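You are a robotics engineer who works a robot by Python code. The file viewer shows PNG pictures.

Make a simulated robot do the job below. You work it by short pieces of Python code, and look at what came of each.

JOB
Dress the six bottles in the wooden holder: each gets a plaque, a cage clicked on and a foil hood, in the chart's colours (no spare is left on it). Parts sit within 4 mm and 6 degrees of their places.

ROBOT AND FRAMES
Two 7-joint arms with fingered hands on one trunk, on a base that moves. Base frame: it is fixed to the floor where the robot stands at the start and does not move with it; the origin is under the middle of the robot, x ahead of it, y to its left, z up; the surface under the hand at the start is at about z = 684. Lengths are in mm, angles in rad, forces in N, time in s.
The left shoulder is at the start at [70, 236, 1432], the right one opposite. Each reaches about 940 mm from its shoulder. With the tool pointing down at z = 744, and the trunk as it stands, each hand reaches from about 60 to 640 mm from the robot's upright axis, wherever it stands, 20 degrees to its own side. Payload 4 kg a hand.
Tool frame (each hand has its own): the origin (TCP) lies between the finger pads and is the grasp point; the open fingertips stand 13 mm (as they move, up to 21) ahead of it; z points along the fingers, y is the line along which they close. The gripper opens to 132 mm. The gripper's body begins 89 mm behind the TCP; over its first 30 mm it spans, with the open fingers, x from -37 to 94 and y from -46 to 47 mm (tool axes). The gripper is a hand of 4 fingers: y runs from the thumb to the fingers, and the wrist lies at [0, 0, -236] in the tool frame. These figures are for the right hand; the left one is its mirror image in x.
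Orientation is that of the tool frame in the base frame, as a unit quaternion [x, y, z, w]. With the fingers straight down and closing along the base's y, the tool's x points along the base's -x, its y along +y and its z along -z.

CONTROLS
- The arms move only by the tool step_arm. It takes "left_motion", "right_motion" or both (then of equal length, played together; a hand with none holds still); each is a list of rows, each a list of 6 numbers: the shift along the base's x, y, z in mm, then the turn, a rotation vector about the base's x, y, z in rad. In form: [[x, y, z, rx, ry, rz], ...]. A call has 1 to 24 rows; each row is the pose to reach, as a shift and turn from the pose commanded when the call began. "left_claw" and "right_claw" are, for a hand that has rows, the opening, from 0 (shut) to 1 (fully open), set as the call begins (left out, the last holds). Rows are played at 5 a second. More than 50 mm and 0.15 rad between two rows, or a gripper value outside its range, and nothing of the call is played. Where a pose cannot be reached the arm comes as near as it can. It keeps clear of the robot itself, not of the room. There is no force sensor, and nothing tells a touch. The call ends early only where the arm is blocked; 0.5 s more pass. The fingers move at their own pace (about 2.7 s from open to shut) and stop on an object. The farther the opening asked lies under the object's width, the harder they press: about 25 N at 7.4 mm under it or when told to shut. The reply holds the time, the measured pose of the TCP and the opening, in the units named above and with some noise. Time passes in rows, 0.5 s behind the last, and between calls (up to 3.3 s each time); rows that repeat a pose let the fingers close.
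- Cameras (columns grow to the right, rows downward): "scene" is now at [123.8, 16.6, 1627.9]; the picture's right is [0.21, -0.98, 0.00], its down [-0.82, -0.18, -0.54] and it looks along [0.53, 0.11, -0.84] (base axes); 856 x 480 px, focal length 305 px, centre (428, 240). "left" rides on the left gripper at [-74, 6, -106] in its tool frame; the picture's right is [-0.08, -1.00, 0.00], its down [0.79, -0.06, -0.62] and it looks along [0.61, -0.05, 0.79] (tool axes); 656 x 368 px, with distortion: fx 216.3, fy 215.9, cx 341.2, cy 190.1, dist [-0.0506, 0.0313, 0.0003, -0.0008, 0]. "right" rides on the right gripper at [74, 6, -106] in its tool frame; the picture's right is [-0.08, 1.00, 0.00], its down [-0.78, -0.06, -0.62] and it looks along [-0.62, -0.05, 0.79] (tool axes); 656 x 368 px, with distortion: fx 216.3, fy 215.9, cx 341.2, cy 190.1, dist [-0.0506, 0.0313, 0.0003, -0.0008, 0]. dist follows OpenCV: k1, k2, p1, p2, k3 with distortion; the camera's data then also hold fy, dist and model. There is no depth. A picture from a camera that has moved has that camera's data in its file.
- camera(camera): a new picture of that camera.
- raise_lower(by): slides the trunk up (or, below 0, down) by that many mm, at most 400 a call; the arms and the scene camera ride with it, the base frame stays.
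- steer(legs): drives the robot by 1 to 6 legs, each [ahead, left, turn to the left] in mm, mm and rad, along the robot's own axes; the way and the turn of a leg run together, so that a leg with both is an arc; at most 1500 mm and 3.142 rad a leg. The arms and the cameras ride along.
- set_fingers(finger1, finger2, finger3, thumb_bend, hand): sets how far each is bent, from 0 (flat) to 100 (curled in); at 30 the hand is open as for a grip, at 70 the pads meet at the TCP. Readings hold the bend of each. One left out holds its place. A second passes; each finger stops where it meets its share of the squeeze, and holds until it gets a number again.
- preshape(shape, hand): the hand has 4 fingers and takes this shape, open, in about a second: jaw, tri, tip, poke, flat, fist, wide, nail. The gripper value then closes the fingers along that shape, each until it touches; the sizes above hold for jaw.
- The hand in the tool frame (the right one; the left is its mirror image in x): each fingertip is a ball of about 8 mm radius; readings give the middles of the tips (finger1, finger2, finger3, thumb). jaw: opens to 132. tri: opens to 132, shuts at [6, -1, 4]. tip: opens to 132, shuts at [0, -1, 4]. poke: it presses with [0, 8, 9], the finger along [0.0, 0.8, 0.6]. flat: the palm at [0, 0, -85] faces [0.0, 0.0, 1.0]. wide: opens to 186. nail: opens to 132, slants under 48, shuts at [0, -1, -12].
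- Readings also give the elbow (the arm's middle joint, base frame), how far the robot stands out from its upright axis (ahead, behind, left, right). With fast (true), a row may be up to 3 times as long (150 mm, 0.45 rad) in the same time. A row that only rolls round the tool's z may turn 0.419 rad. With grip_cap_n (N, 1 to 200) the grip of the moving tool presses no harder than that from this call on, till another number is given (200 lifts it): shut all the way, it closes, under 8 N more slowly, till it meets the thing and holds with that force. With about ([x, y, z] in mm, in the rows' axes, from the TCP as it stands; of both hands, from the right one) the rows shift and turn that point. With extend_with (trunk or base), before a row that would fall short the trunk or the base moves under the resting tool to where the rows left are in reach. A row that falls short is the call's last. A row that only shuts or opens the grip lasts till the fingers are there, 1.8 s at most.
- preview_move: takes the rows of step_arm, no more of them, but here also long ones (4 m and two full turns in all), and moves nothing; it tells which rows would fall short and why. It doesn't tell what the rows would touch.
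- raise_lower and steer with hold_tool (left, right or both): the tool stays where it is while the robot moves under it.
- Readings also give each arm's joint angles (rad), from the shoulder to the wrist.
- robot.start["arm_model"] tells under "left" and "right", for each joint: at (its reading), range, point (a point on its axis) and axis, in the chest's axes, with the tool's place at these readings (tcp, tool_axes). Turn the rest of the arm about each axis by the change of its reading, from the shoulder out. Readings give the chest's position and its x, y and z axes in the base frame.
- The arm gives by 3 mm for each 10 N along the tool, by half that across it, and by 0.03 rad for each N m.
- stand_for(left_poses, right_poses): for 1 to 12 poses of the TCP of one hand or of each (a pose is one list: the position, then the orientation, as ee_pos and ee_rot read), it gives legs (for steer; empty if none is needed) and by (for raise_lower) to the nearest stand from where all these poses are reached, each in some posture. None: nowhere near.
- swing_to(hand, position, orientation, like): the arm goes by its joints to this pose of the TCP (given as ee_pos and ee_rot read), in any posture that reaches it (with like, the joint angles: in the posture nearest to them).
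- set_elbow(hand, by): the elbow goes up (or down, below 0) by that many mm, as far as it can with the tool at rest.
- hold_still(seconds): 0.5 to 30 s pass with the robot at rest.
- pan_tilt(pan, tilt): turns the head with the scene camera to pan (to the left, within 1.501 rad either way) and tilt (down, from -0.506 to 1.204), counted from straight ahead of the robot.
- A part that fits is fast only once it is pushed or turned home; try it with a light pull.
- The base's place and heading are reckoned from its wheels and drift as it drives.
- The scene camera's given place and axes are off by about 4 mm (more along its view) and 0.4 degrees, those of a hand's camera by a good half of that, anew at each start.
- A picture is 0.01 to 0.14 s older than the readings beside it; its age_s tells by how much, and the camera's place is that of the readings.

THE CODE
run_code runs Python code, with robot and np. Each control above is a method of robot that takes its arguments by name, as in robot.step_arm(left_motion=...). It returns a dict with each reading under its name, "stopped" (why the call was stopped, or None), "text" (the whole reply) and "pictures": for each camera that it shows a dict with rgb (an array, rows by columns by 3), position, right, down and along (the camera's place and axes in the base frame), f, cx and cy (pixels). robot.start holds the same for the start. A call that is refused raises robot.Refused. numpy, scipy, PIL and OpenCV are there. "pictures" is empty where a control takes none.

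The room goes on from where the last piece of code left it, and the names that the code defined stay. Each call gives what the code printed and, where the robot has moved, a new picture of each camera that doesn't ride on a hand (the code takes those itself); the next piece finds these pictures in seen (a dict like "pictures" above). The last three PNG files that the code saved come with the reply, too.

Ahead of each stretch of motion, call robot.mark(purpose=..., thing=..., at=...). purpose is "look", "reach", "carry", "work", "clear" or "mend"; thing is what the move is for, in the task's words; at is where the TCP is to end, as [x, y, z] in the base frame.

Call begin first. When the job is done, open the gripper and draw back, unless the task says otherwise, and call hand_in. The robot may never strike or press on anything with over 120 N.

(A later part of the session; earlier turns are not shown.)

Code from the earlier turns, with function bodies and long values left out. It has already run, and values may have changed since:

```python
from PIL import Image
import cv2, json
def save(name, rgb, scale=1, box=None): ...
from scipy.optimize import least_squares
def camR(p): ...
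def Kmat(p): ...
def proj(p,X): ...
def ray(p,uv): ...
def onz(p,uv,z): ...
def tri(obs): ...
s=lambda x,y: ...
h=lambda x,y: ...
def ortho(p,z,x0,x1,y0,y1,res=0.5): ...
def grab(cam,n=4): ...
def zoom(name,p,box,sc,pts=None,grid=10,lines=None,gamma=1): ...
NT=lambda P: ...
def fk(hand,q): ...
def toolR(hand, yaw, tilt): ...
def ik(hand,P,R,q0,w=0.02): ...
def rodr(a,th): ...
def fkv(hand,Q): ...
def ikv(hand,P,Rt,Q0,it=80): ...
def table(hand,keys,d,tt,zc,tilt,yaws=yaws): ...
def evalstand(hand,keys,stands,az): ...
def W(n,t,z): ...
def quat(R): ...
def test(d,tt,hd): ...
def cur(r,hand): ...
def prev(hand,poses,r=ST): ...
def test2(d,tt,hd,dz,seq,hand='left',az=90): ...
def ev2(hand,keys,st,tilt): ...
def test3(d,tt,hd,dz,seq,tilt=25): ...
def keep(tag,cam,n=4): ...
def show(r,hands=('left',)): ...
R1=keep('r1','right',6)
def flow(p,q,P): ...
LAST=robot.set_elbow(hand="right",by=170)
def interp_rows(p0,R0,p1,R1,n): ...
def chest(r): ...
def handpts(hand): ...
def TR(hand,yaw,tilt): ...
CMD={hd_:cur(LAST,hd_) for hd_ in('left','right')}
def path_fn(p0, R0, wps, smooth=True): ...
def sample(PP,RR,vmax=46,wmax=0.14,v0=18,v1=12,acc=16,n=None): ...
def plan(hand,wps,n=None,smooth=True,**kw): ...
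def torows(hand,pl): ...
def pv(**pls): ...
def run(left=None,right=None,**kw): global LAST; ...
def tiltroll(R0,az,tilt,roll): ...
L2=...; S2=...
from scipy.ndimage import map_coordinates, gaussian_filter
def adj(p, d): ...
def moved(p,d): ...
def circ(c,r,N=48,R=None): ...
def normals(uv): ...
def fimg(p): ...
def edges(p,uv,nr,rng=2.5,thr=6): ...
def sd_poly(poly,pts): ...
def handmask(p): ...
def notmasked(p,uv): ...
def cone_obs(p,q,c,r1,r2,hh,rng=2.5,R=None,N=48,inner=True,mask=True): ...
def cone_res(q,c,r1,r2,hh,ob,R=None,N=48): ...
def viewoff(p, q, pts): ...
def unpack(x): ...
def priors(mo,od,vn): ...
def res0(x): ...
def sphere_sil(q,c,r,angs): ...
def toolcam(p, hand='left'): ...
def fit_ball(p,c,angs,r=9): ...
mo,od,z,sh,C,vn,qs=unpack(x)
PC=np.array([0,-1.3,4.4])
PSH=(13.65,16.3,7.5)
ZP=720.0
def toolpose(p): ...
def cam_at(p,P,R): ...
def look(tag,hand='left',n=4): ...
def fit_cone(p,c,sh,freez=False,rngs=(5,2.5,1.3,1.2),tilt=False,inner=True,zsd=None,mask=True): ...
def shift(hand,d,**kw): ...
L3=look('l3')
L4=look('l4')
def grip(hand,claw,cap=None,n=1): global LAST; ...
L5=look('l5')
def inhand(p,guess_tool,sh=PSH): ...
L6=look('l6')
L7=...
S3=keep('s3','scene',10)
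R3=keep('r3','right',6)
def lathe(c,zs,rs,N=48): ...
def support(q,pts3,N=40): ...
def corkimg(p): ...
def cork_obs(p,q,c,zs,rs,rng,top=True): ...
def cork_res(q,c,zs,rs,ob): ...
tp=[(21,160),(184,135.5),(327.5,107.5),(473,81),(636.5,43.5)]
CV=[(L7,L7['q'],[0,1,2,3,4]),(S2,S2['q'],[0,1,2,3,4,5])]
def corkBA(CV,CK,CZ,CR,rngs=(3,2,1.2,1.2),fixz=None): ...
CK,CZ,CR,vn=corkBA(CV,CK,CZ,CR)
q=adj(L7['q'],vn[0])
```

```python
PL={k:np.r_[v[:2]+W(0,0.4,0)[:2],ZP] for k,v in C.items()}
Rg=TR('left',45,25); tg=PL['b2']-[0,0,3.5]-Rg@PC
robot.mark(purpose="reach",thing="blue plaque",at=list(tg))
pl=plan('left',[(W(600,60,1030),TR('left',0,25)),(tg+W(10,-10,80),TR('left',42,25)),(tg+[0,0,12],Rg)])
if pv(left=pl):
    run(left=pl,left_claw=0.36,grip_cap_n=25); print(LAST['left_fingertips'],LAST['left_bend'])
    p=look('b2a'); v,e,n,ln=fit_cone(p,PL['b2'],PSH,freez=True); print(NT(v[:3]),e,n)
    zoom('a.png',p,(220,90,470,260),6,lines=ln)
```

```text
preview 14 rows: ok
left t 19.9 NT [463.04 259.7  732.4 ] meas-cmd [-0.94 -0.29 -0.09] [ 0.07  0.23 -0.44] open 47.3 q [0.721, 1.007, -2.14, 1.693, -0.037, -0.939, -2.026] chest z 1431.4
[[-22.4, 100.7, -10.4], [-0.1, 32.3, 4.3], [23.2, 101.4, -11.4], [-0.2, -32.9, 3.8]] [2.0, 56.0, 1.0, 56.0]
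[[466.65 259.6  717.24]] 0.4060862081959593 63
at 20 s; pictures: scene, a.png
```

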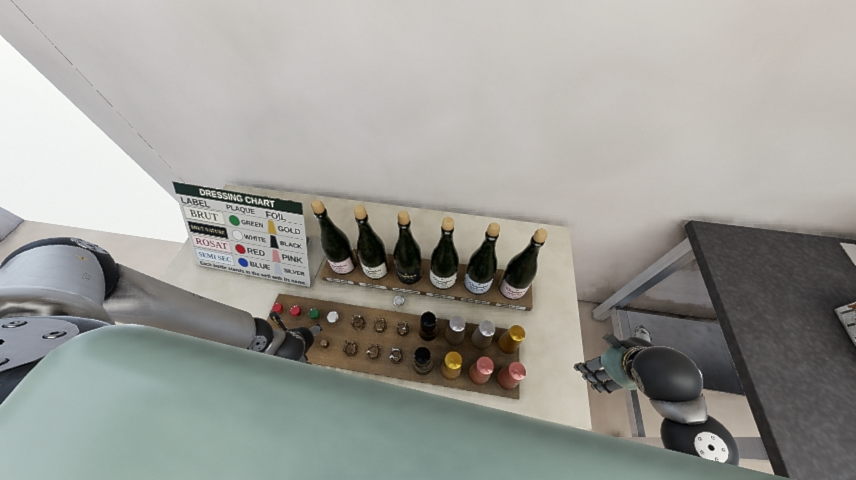

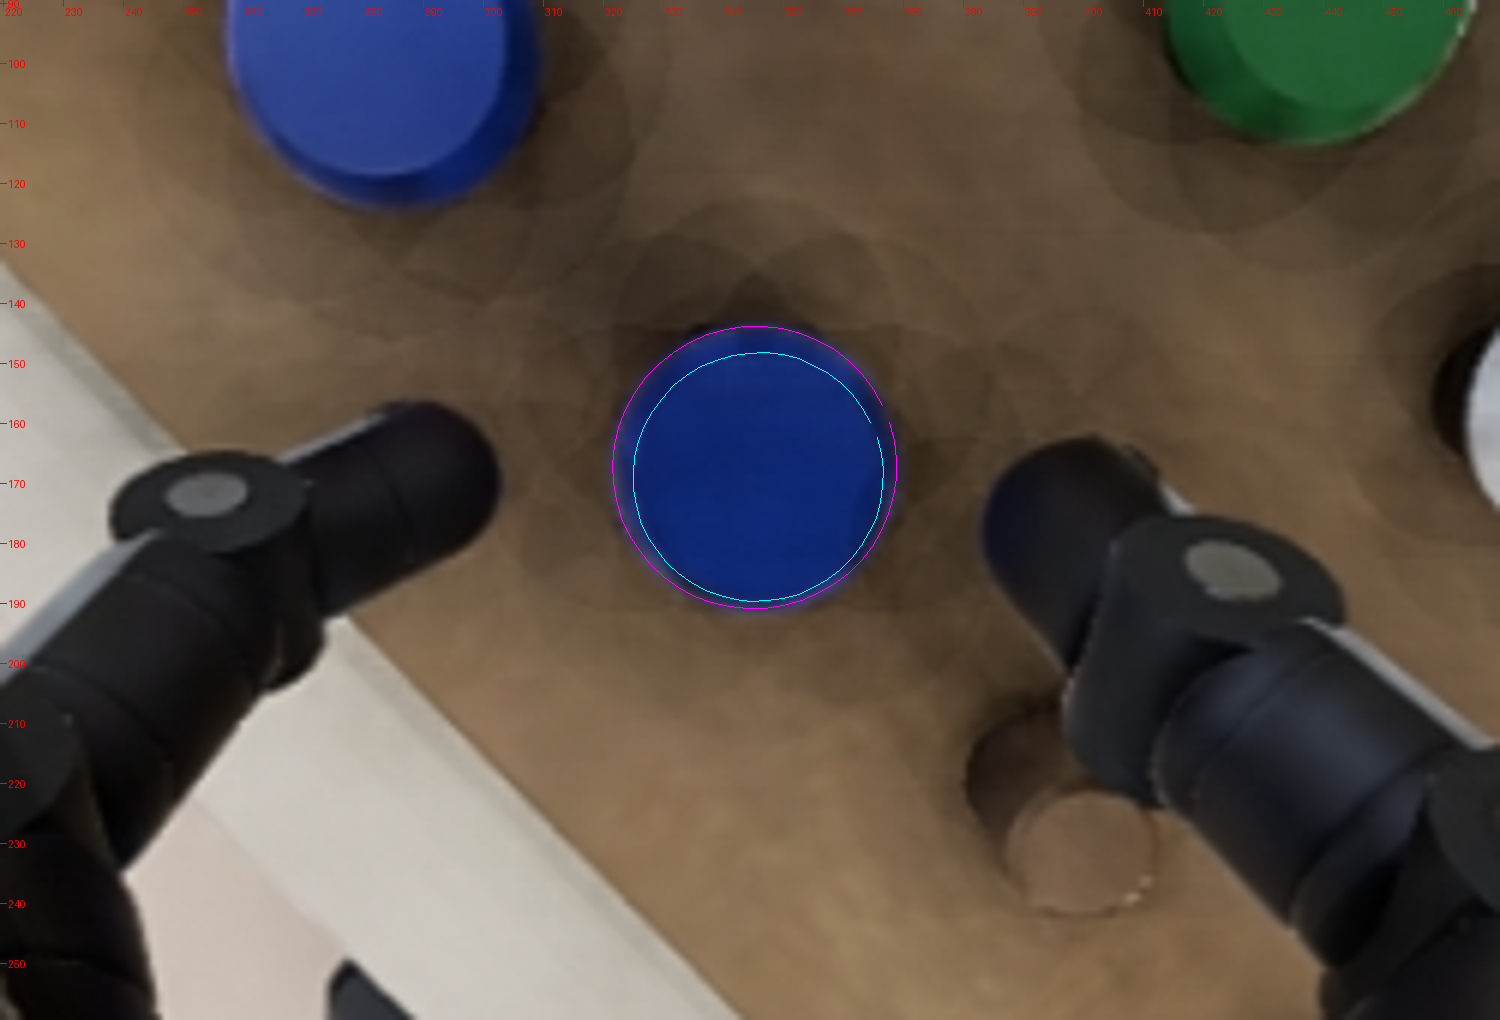

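```python
v,e,n,ln=fit_cone(p,PL['b2'],PSH); print(NT(v[:3]))
d=np.r_[v[:2],ZP-3.5]-(p['P']+p['R']@PC)
run(left=shift('left',d))
p1=look('b2b'); v,e,n,ln=fit_cone(p1,v[:3],PSH); print(NT(v[:3]),'top - pinch',v[:3]-(p1['P']+p1['R']@PC))
grip('left',0.18,1.5)
p2=look('b2c'); v,e,n,ln=fit_cone(p2,v[:3],PSH,tilt=True,mask=False); print(NT(v[:3]),v[3:],'top - pinch',v[:3]-(p2['P']+p2['R']@PC))
zoom('a.png',p2,(280,130,410,220),12,gamma=.6)
```

```text
[[466.66 259.76 720.  ]]
left t 20.8 NT [464.52 259.83 721.1 ] meas-cmd [-1.67 -0.06  0.45] [ 0.07  0.23 -0.44] open 47.3 q [0.705, 0.976, -2.133, 1.641, -0.037, -0.918, -2.016] chest z 1431.4
[[466.22 260.01 720.  ]] top - pinch [-0.64 -0.74  3.38]
grip t 22.5 None open 25.0 [[-22.7, 97.0, -6.6], [0.3, 20.5, 4.8], [22.7, 99.4, -8.5], [0.4, -22.5, 3.5]] [6.0, 62.0, 4.0, 62.0]
[[466.97 258.85 720.  ]] [5.1  2.31] top - pinch [-0.36 -0.98  2.12]
at 22 s; pictures: scene, a.png
```

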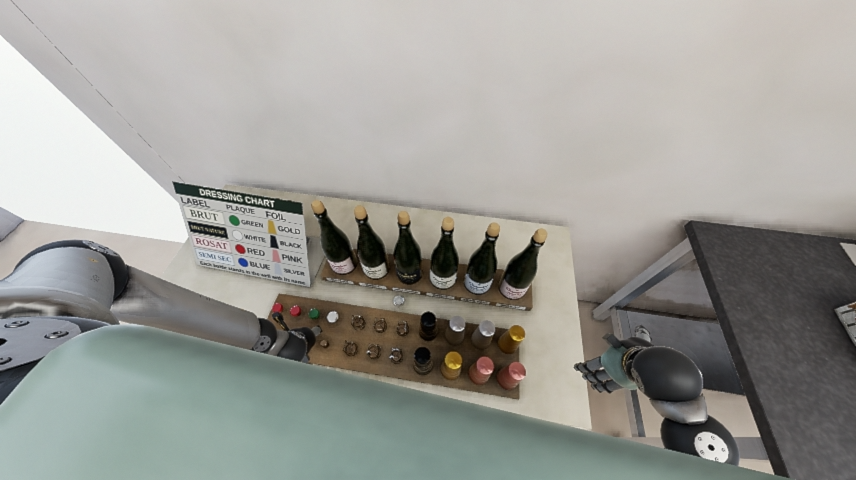

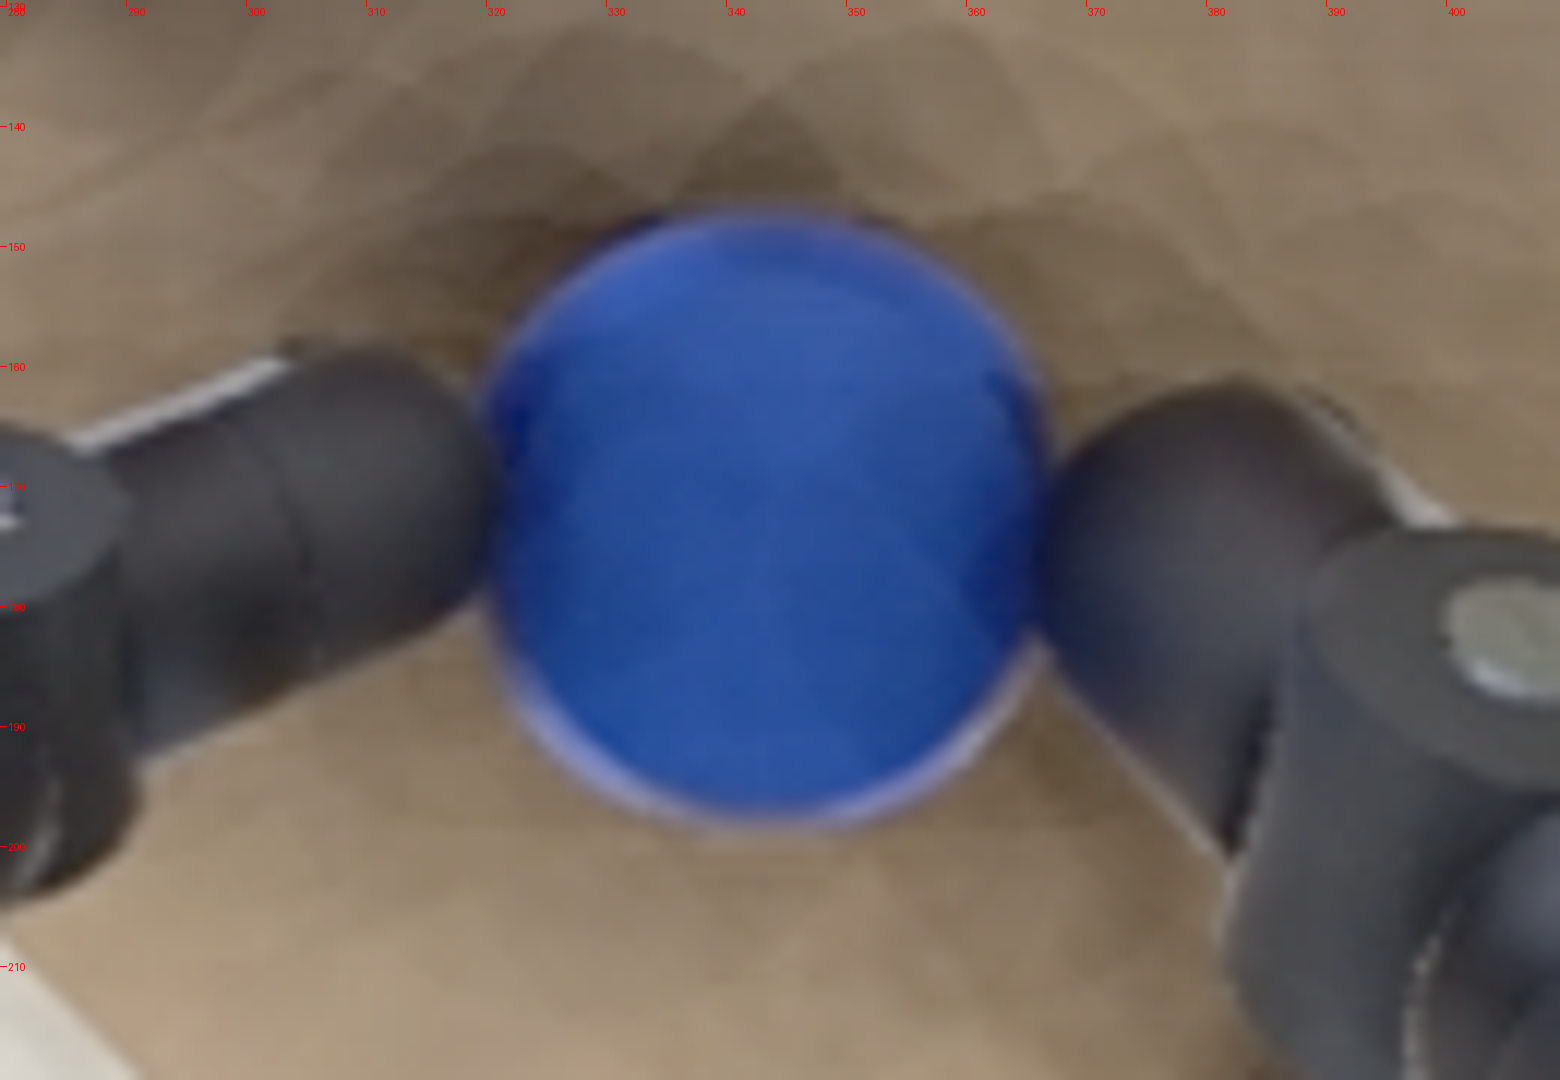

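```python
def track(p,q,box=(312,140,376,206)):
    # similarity of the plaque blob between two hand pictures
    out=[]
    for a in (p,q):
        im=np.asarray(a['rgb']).astype(float)[box[1]:box[3],box[0]:box[2]]
        w=np.clip((im[...,2]-im[...,0])/(im.sum(2)+30)/0.15,0,1)
        yy,xx=np.mgrid[box[1]:box[3],box[0]:box[2]]; A=w.sum()
        out.append([(w*xx).sum()/A,(w*yy).sum()/A,w.sum(1).max(),w.sum(0).max(),np.sqrt(A/np.pi)])
    return np.array(out)
robot.mark(purpose="carry",thing="blue plaque",at=list(CK[4]))
run(left=shift('left',[0,0,5]))
p3=look('b2d'); print(track(p2,p3),LAST['left_fingertips'],LAST['left_bend'])
LAST=robot.hold_still(seconds=3)
p4=look('b2e'); print(track(p3,p4),LAST['left_opening'],LAST['left_fingertips'],LAST['left_bend'])
zoom('a.png',p3,(280,130,410,220),10,gamma=.6);zoom('b.png',p4,(280,130,410,220),10,gamma=.6)
```

```text
left t 23.1 NT [465.24 258.2  726.5 ] meas-cmd [-0.57 -1.46  0.85] [-0.09  0.29 -0.51] open 23.1 q [0.712, 0.988, -2.133, 1.663, -0.042, -0.925, -2.019] chest z 1431.4
[[344.39 172.9   59.37  51.18  26.69]
 [345.13 171.7   53.78  50.57  25.52]] [[-22.3, 95.5, -5.9], [0.5, 17.8, 4.1], [22.7, 99.8, -8.9], [-0.1, -20.3, 4.2]] [7.0, 64.0, 4.0, 63.0]
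[[345.13 171.7   53.78  50.57  25.52]
 [344.48 172.1   55.41  50.3   25.7 ]] 23.3 [[-23.1, 103.6, -12.4], [0.1, 19.7, 4.5], [23.3, 103.0, -12.4], [-0.1, -22.4, 4.5]] [1.0, 63.0, 1.0, 63.0]
at 26 s; pictures: scene, a.png, b.png
```

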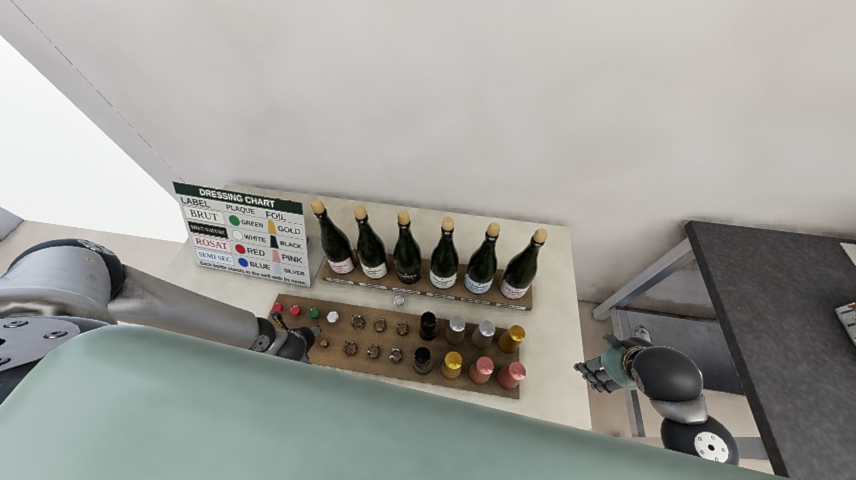

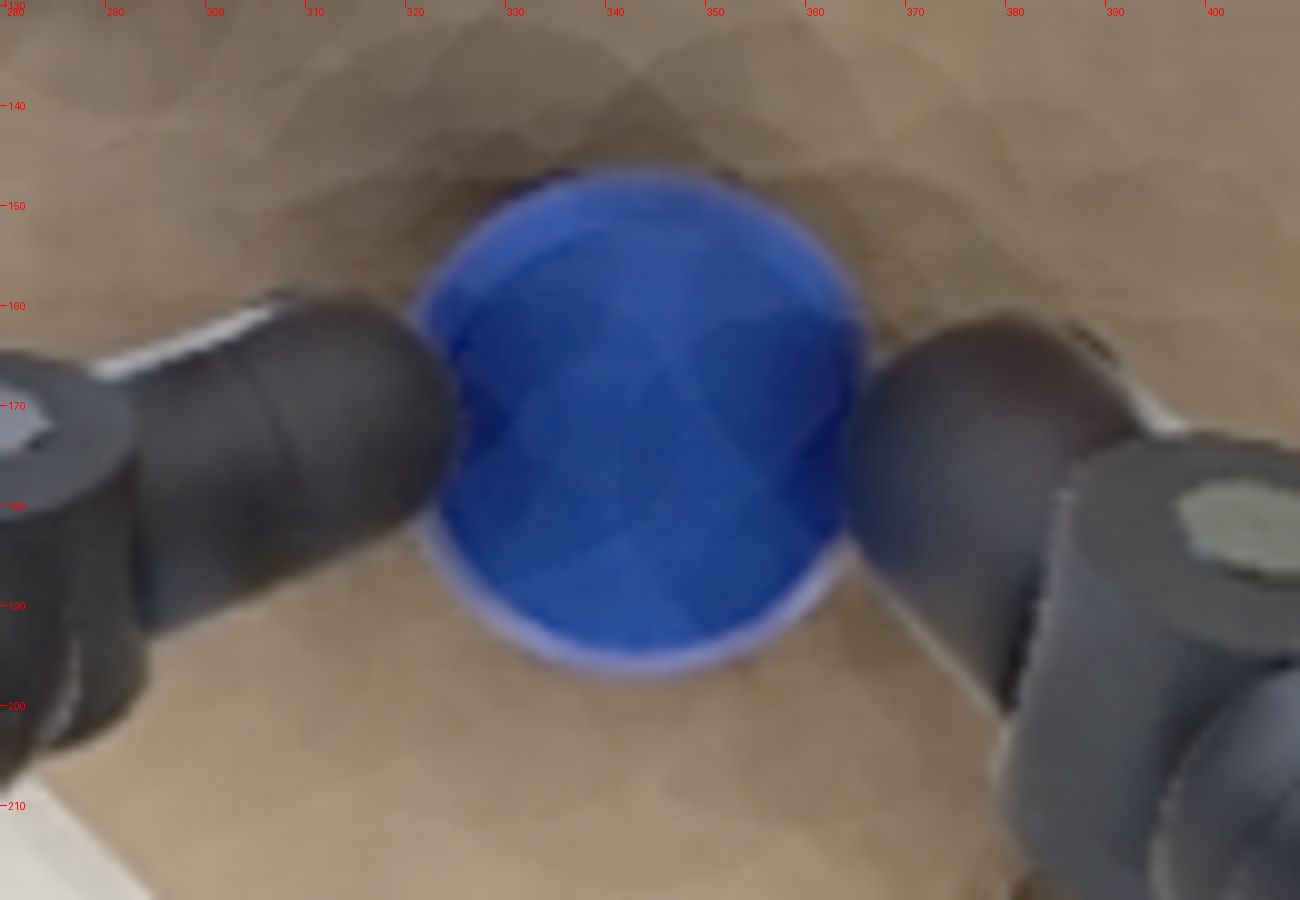

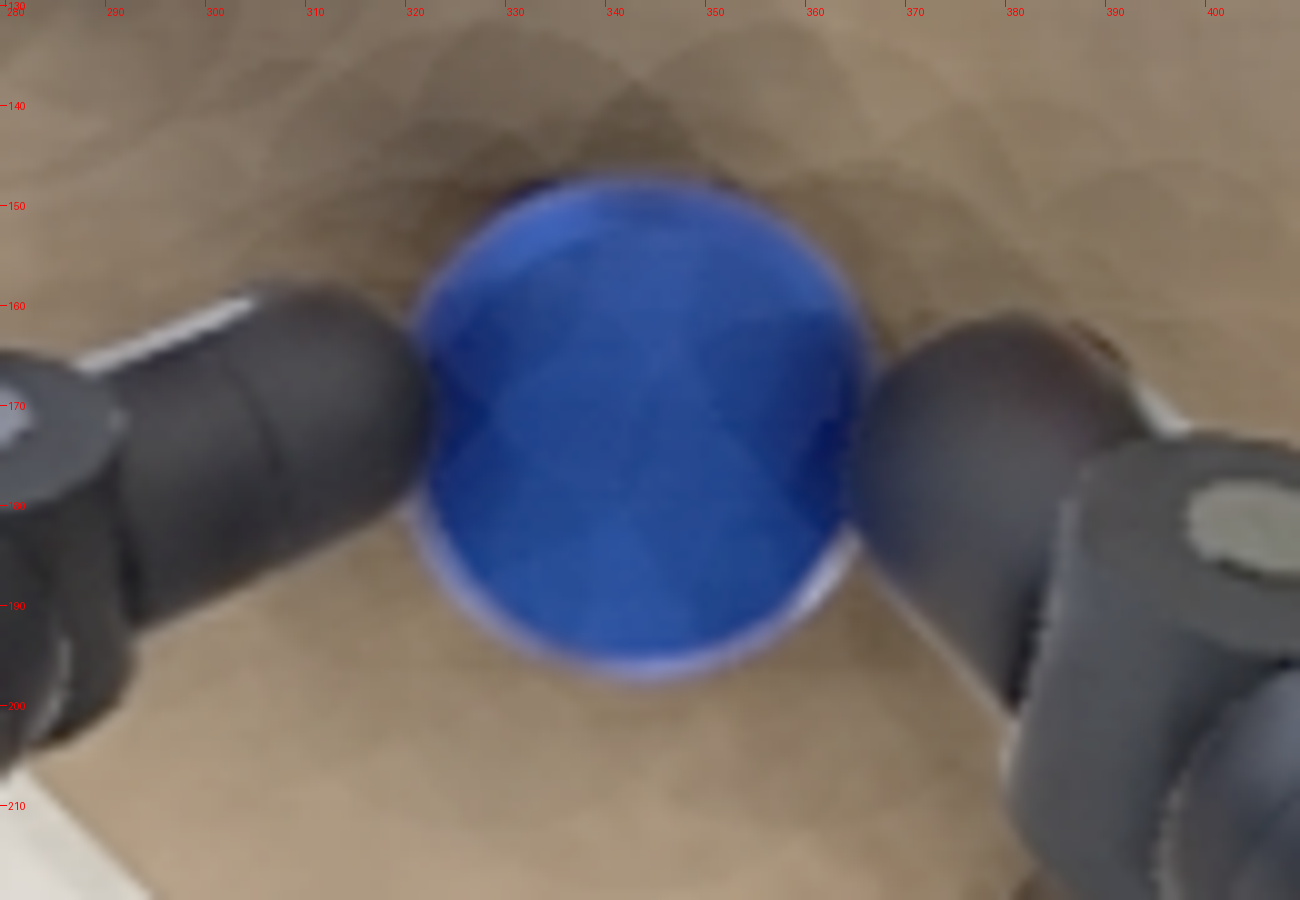

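```python
def chroma(p,col):
    key='ch'+col
    if key not in p:
        im=np.asarray(p['rgb']).astype(float); R_,G_,B_=im[...,0],im[...,1],im[...,2]; S=im.sum(2)+40
        o={'b':(B_-R_)/S*900,'g':(G_-R_)/S*1200,'r':(R_-G_)/S*600,'w':im.min(2)}[col]
        p[key]={'fi':gaussian_filter(np.dstack([o,o*0,o*0]),(.5,.5,0))}
    return p[key]
def sil_fit(p,c,col,sh=PSH,skip=None,freez=True,q=None):
    q=q or p['q']; v=np.array(c,float); z0=v[2]
    for g in (4,2,1.5):
        uv,nr=support(q,lathe(v,[0,sh[2]],sh[:2],64),48); e,ok=edges(p if col=='w' else {'fi':np.dstack([fimg(p)[...,{'b':2,'g':1,'r':0}[col]]-fimg(p)[...,{'b':0,'g':0,'r':1}[col]]]*3)},uv,nr,g)
        if skip is not None: ok&=np.abs(nr[:,0])<skip
        f=lambda v:np.r_[((proj(q,lathe(v,[0,sh[2]],sh[:2],64))@nr.T).max(0)-np.sum(e*nr,1))[ok]/.3,(v[2]-z0)/(30 if freez else .01)]
        s_=least_squares(f,v,loss='soft_l1'); v=s_.x
    return v,np.std(s_.fun)*.3
for a in (p,p1,p2,p3,p4):
    vv=[sil_fit(a,PL[k],k[0],skip=.75 if k=='b2' else None)[0] for k in('b2','b1','g1')]
    print(a['tag'],NT(np.array(vv)).round(2).tolist(),'rel b2-b1',(vv[0]-vv[1]).round(2),'P',a['P'],'b2-pinch',vv[0]-a['P']-a['R']@PC)
for a in (L3,L4,L5,L6):
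    vv=[sil_fit(a,PL[k]+([0,0,40] if a is L6 and k=='w2' else 0),k[0],skip=.75 if k=='w2' else None)[0] for k in('w2','b2')]
    print(a['tag'],NT(np.array(vv)).round(2).tolist(),'w2-pinch',vv[0]-a['P']-a['R']@PC)
save('a.png',p4['rgb'],2)
```

```text
b2a [[466.79, 259.4, 717.0], [467.11, 319.41, 719.26], [546.95, 258.93, 716.87]] rel b2-b1 [ 14.61 -58.21  -2.25] P [383.2  366.47 732.33] b2-pinch [  2.35  -0.04 -11.33]
b2b [[466.21, 259.71, 717.4], [466.59, 319.56, 718.55], [546.46, 259.22, 716.45]] rel b2-b1 [ 14.52 -58.06  -1.15] P [385.49 367.62 720.61] b2-pinch [-0.58 -1.04  0.79]
b2c [[466.9, 259.13, 719.4], [467.13, 319.26, 720.23], [546.84, 258.85, 717.99]] rel b2-b1 [ 14.73 -58.31  -0.83] P [386.22 366.91 721.87] b2-pinch [-0.5  -0.73  1.53]
b2d [[467.28, 258.92, 720.37], [467.53, 319.4, 720.27], [547.41, 258.97, 718.01]] rel b2-b1 [ 14.8  -58.65   0.11] P [386.19 366.79 726.58] b2-pinch [-0.04 -0.7  -2.21]
b2e [[467.19, 258.97, 719.82], [467.41, 319.33, 720.46], [547.35, 258.94, 718.05]] rel b2-b1 [ 14.8  -58.52  -0.64] P [386.31 367.13 726.63] b2-pinch [-0.26 -1.02 -2.81]
l3 [[466.15, 200.37, 720.27], [466.39, 260.0, 719.46]] w2-pinch [ 1.86 -1.31  4.59]
l4 [[467.09, 199.57, 720.93], [467.34, 259.33, 719.77]] w2-pinch [0.38 0.61 7.53]
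l5 [[466.68, 199.63, 721.05], [467.18, 259.14, 719.43]] w2-pinch [-0.05  0.13  7.46]
l6 [[467.43, 199.45, 760.41], [466.15, 259.74, 719.94]] w2-pinch [-0.05  0.17  7.3 ]
at 26 s; pictures: a.png
```

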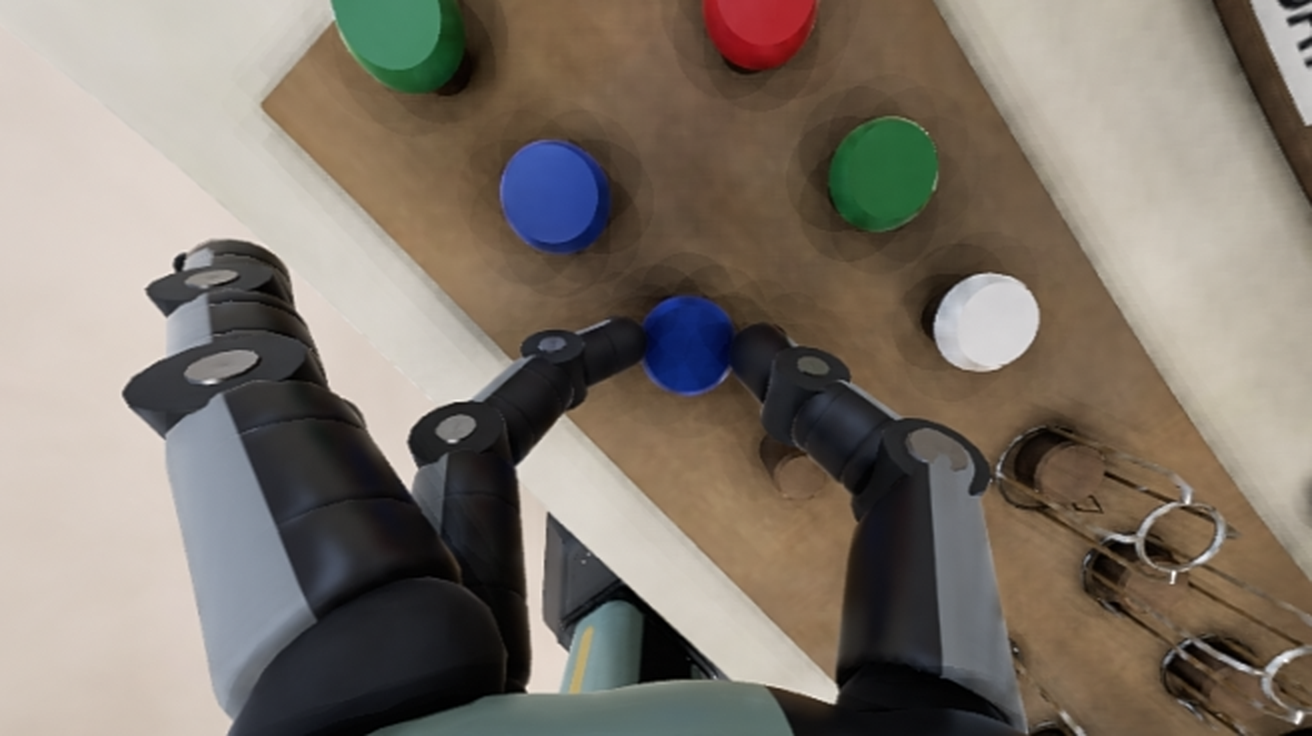

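```python
print(L4['P'],L5['P'])
vb=sil_fit(p4,PL['b2'],'b',skip=.75,freez=False)[0]
d=np.r_[vb[:2],713.2]-(p4['P']+p4['R']@PC); print(d)
robot.mark(purpose="mend",thing="blue plaque",at=list(p4['P']+d))
P0,R0_=CMD['left']
run(left=(np.array([P0,P0+d*[1,1,.3],P0+d]),np.array([R0_]*3)),left_claw=0.31,grip_cap_n=200)
p5=look('b2f'); vb=sil_fit(p5,PL['b2'],'b')[0]; print(p5['P'],'top-pinch',vb-p5['P']-p5['R']@PC)
grip('left',28.5/132)
p6=look('b2g'); vb=sil_fit(p6,PL['b2'],'b',skip=.75)[0]; print(p6['P'],'top-pinch',vb-p6['P']-p6['R']@PC)
zoom('a.png',p6,(280,130,410,220),10,gamma=.6)
```

```text
[400.36 307.94 717.41] [400.38 308.38 717.6 ]
[-0.25 -0.99 -9.43]
left t 27.4 NT [466.27 257.01 717.3 ] meas-cmd [ 0.98 -1.37  1.08] [ 0.07  0.23 -0.44] open 40.0 q [0.698, 0.963, -2.129, 1.63, -0.04, -0.918, -2.011] chest z 1431.4
[387.09 364.88 718.39] top-pinch [-1.28  0.39  2.95]
grip t 28.5 None open 28.0 [[-22.4, 99.1, -8.4], [-0.2, 21.8, 4.4], [22.3, 99.3, -9.0], [-0.3, -24.1, 4.4]] [4.0, 61.0, 3.0, 62.0]
[386.77 365.02 718.79] top-pinch [0.11 0.11 4.5 ]
at 29 s; pictures: scene, a.png
```

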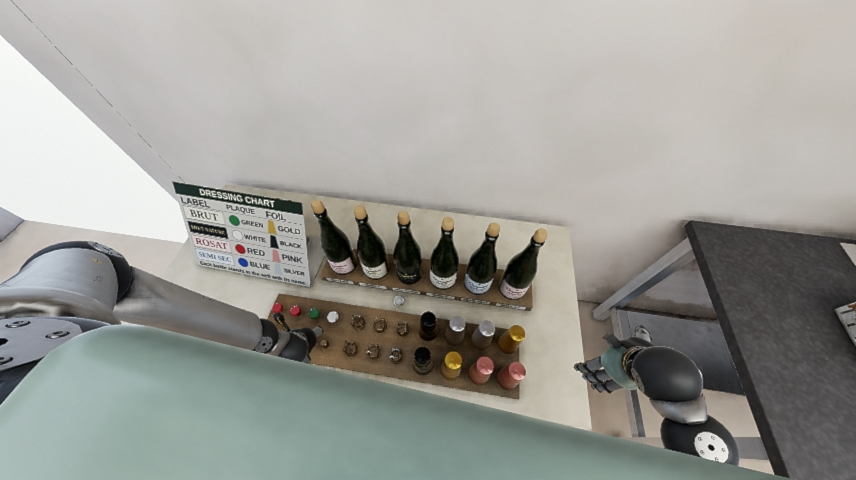

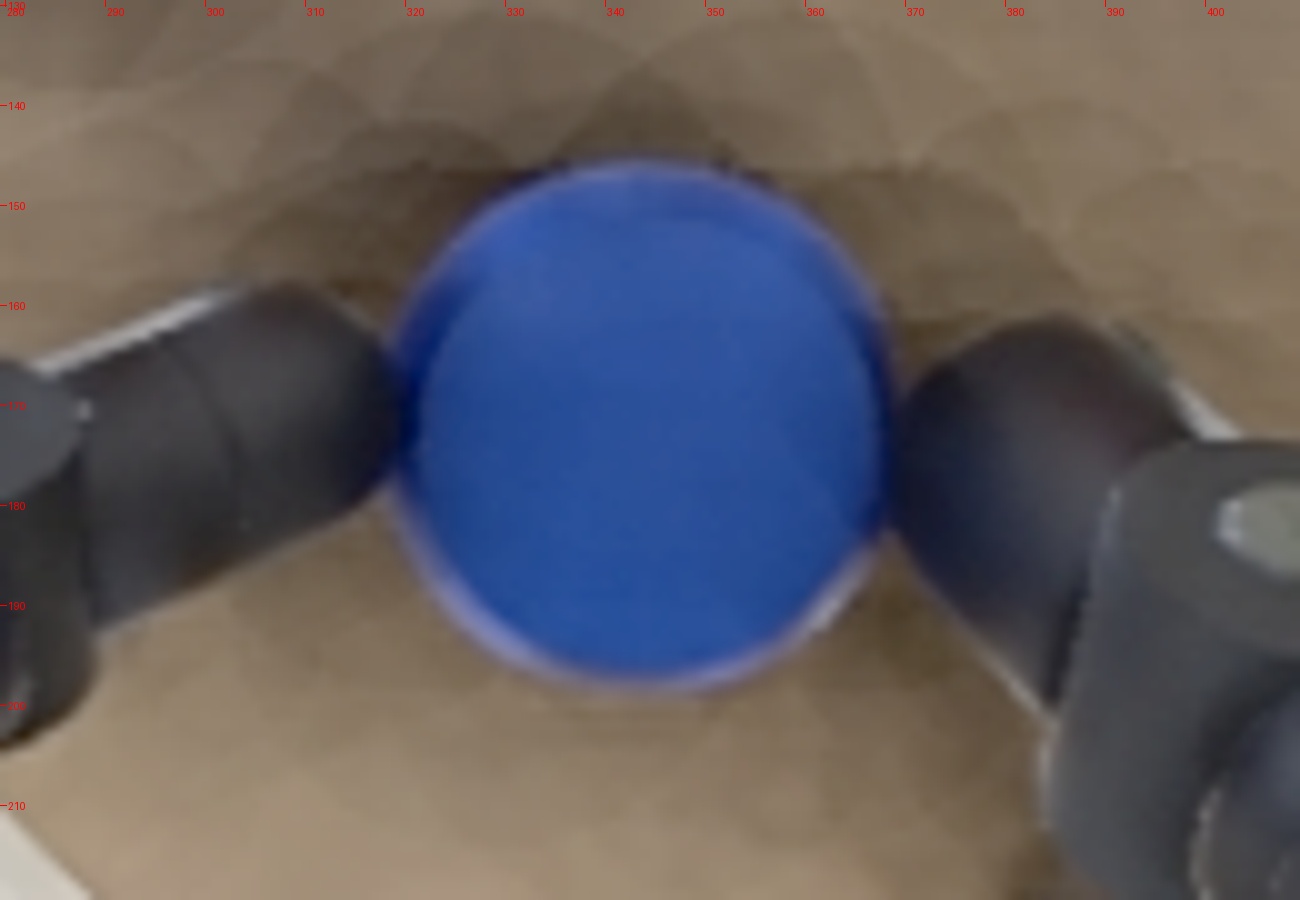

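```python
def vext(p,col='b',cols=range(338,350)):
    im=fimg(p); o=im[...,2]-im[...,0] if col=='b' else im[...,1]-im[...,0] if col=='g' else im[...,0]-im[...,1] if col=='r' else im.min(2)
    pr=o[130:215,list(cols)].mean(1); ss=np.arange(0,84,.05); f=map_coordinates(pr,[ss],order=3); g=f[20:]-f[:-20]; sm=ss[10:-10]+130
    a=sm[g[:600].argmax()]; b=sm[1000+g[1000:].argmin()]; return np.round([a,b,b-a,(a+b)/2],2)
print([vext(a) for a in (p1,p2,p3,p4,p5,p6)])
robot.mark(purpose="carry",thing="blue plaque",at=list(CK[4]))
run(left=(np.array([CMD['left'][0]+[0,0,z_] for z_ in(2.5,5)]),np.array([CMD['left'][1]]*2)))
p7=look('b2h'); print(vext(p7),p7['P'],LAST['left_fingertips'])
zoom('a.png',p5,(280,130,410,220),10,gamma=.6);zoom('b.png',p7,(280,130,410,220),10,gamma=.6)
```

```text
[array([148.2 , 197.95,  49.75, 173.08]), array([147.8 , 197.85,  50.05, 172.82]), array([147.15, 196.45,  49.3 , 171.8 ]), array([147.8 , 196.85,  49.05, 172.32]), array([146.7 , 198.  ,  51.3 , 172.35]), array([146.3 , 197.65,  51.35, 171.98])]
left t 29.4 NT [463.46 257.73 721.3 ] meas-cmd [-1.92 -1.37  0.08] [ 0.07  0.23 -0.44] open 27.8 q [0.703, 0.977, -2.131, 1.649, -0.04, -0.925, -2.016] chest z 1431.4
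[145.65 196.45  50.8  171.05] [385.19 365.64 722.23] [[-22.9, 96.8, -5.6], [-0.1, 23.1, 4.9], [22.8, 101.4, -11.8], [-0.3, -24.1, 4.4]]
at 29 s; pictures: scene, a.png, b.png
```

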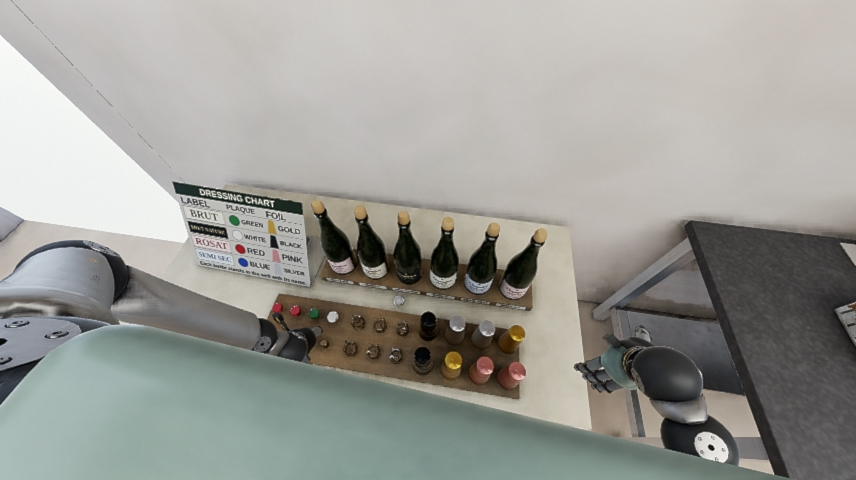

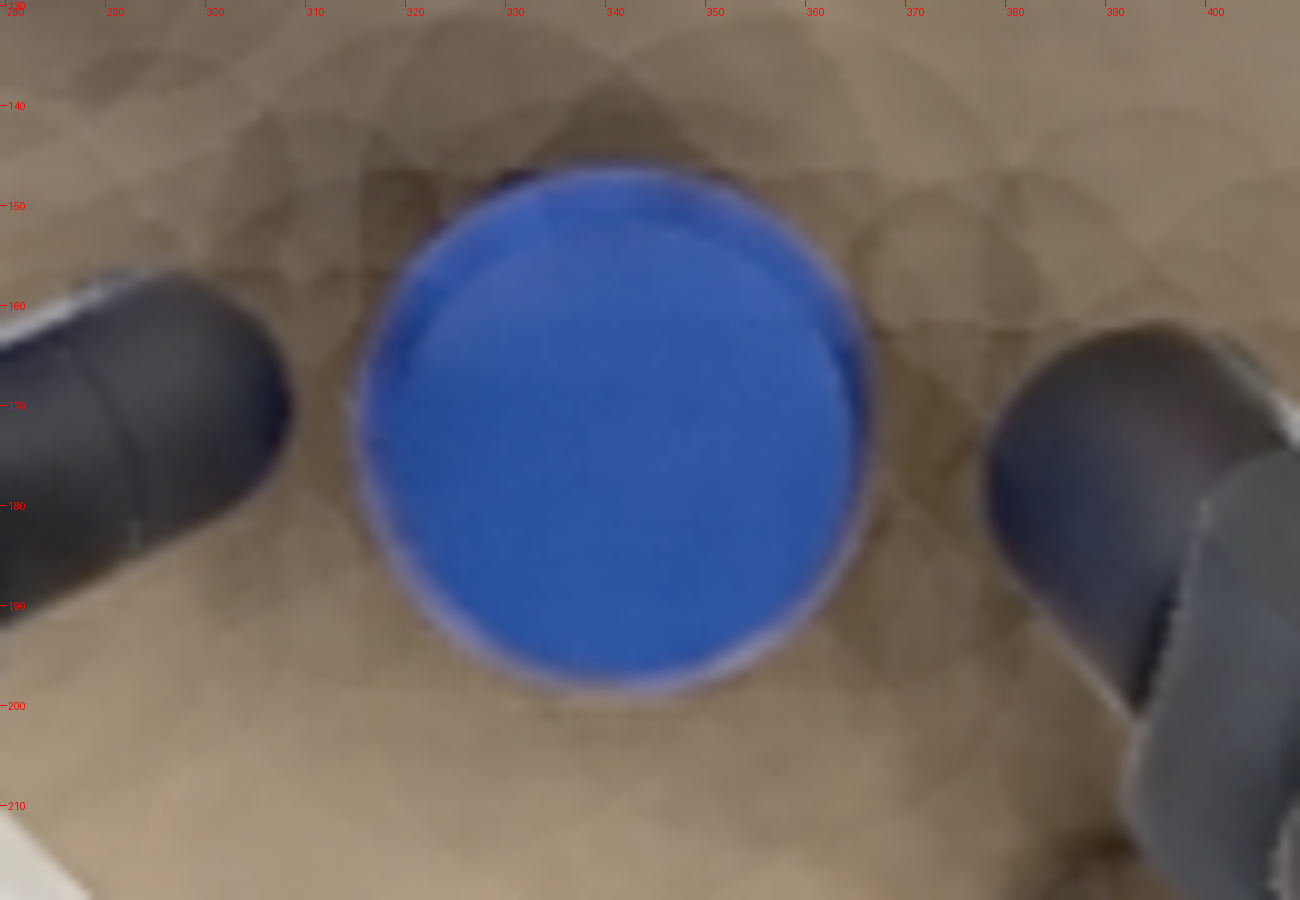

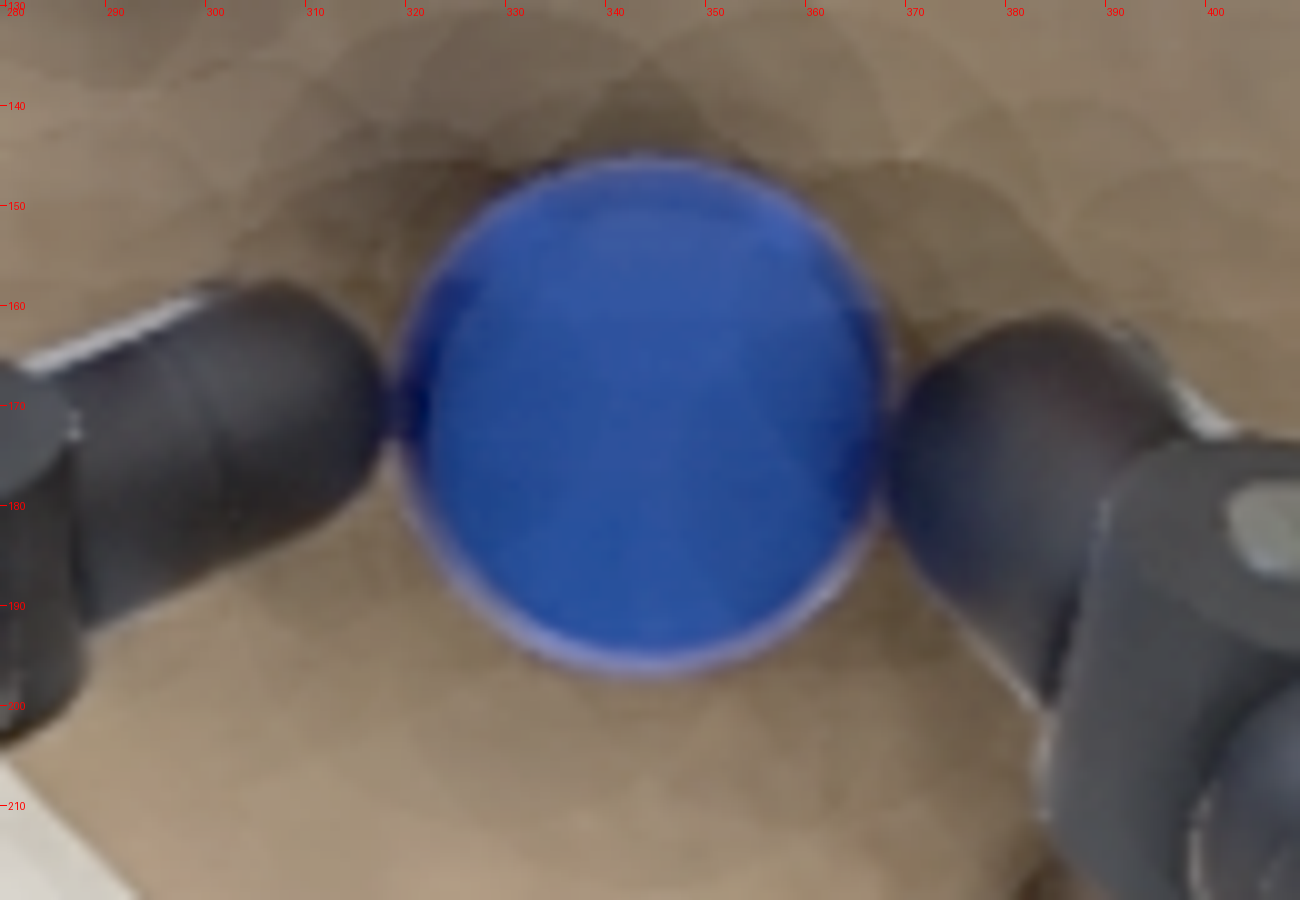

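```python
def rel(p,names=('b1','g1','w1')):
    return np.array([sil_fit(p,PL[k],k[0],freez=False)[0] for k in names])
def camshift(pa,pb,names=('b1','g1','w1','r2')):
    # true camera shift between two nearby pictures, from static plaques
    X=np.array([PL[k]-[0,0,3] for k in names]); ua=proj(pa['q'],X).astype(np.float32)
    ok=(ua[:,1]>12)&(ua[:,0]>20); X=X[ok]; ua=ua[ok]
    pts=np.concatenate([circ(x_+[0,0,3],13.6,8) for x_ in X]); ua=proj(pa['q'],pts).astype(np.float32); ok=ua[:,1]>8; pts=pts[ok]; ua=ua[ok]
    g=lambda p:cv2.cvtColor(p['rgb'],cv2.COLOR_RGB2GRAY)
    ub,st,_=cv2.calcOpticalFlowPyrLK(g(pa),g(pb),ua.reshape(-1,1,2),None,winSize=(21,21),maxLevel=2); ub=ub.reshape(-1,2)
    s_=least_squares(lambda d:(proj(pa['q'],pts-d)-ub).ravel(),np.zeros(3),loss='soft_l1',f_scale=.3); return s_.x,np.std(s_.fun)
print(camshift(p5,p6),camshift(p6,p7),camshift(p2,p3),camshift(p3,p4),camshift(p4,p5))
LAST=robot.hold_still(seconds=2)
p8=look('b2i'); print(vext(p8),camshift(p7,p8),LAST['left_opening'],LAST['left_fingertips'])
zoom('b.png',p8,(280,130,410,220),10,gamma=.6)
```

```text
(array([-0.3 , -0.47, -0.93]), np.float64(1.1121829679614426)) (array([-0.96,  0.  ,  3.96]), np.float64(0.584879080597352)) (array([-0.34, -0.47,  4.17]), np.float64(2.035707016928286)) (array([0.05, 0.48, 0.25]), np.float64(1.3006835518939623)) (array([ 1.14, -1.55, -7.38]), np.float64(1.7064025190984429))
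[145.65 196.5   50.85 171.08] (array([ 0.05, -0.03,  0.05]), np.float64(0.2406842484175274)) 27.8 [[-22.9, 96.8, -5.6], [-0.1, 23.1, 4.9], [22.8, 101.4, -11.8], [-0.3, -24.1, 4.4]]
at 31 s; pictures: scene, b.png
```

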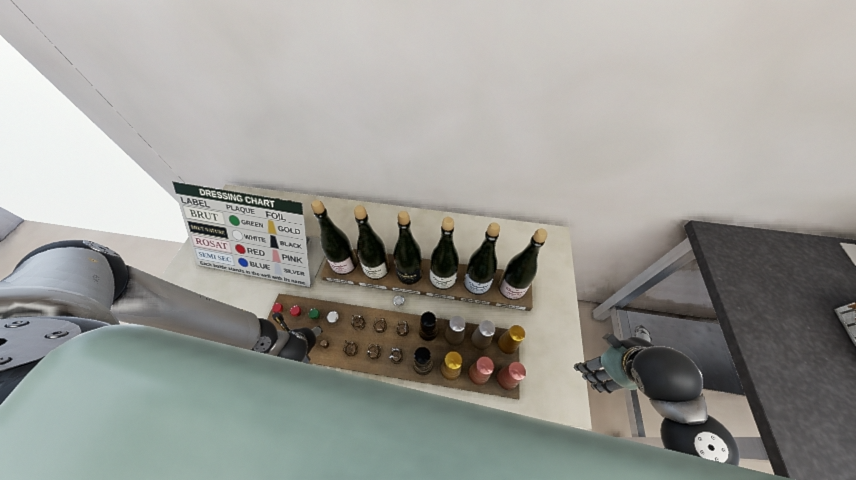

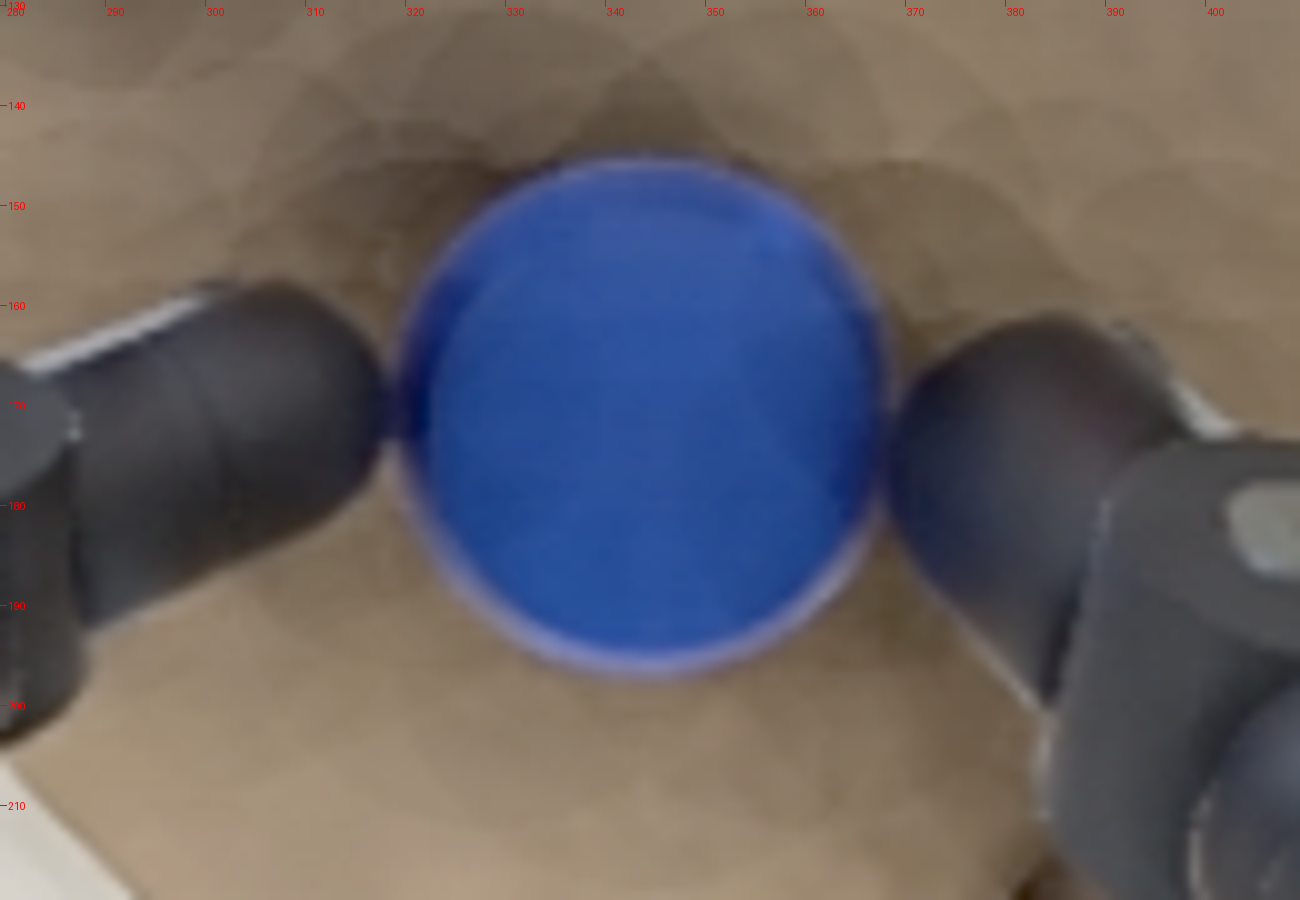

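```python
def topfit(p,c0,r=13.65,skip=.8):
    # plaque centre in the tool frame from silhouette arcs free of the fingers
    return None
robot.mark(purpose="mend",thing="blue plaque",at=list(p8['P']-[0,0,5.5]))
P0,R0_=CMD['left']; d=np.array([0.5,0,-5.7])
run(left=(np.array([P0+d*.3,P0+d]),np.array([R0_]*2)),left_claw=36/132)
q1=look('b2j'); print(q1['P'],vext(q1))
grip('left',25/132)
q2=look('b2k'); print(q2['P'],vext(q2))
robot.mark(purpose="carry",thing="blue plaque",at=list(CK[4]))
run(left=(np.array([CMD['left'][0]+[0,0,z_] for z_ in(2.5,5)]),np.array([CMD['left'][1]]*2)))
q3=look('b2l'); print(q3['P'],vext(q3),camshift(q2,q3),LAST['left_fingertips'])
ims=[zoom(None,a,(300,135,390,210),8,gamma=.6) for a in (q1,q2,q3)]
def sheet(name,ims,cols=3):
    w,h_=ims[0].size; rows=-(-len(ims)//cols); S=Image.new('RGB',(w*min(cols,len(ims)),h_*rows))
    for i,im in enumerate(ims): S.paste(im,((i%cols)*w,(i//cols)*h_))
    S.save(name)
sheet('a.png',ims,2)
```

```text
left t 32.2 NT [465.55 257.4  715.5 ] meas-cmd [-0.32 -1.17 -0.02] [ 0.07  0.23 -0.44] open 33.8 q [0.696, 0.962, -2.129, 1.625, -0.038, -0.916, -2.011] chest z 1431.4
[386.99 365.42 715.93] [146.55 198.1   51.55 172.32]
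grip t 33.1 None open 26.4 [[-23.6, 93.2, -5.2], [-0.1, 20.5, 5.6], [23.0, 96.7, -6.9], [-0.5, -21.1, 2.4]] [10.0, 62.0, 8.0, 63.0]
[386.68 365.57 715.78] [147.5  199.95  52.45 173.72]
left t 34.0 NT [464.94 257.04 721.2 ] meas-cmd [-0.82 -1.67  0.68] [ 0.07  0.23 -0.44] open 26.4 q [0.703, 0.974, -2.129, 1.644, -0.042, -0.923, -2.014] chest z 1431.4
[386.43 365.19 720.97] [146.85 198.55  51.7  172.7 ] (array([ 0.06, -0.14,  3.97]), np.float64(1.7664609356290397)) [[-23.6, 88.6, -1.6], [-0.4, 21.9, 5.2], [22.9, 84.2, 1.3], [0.0, -22.3, 3.7]]
at 34 s; pictures: scene, a.png
```

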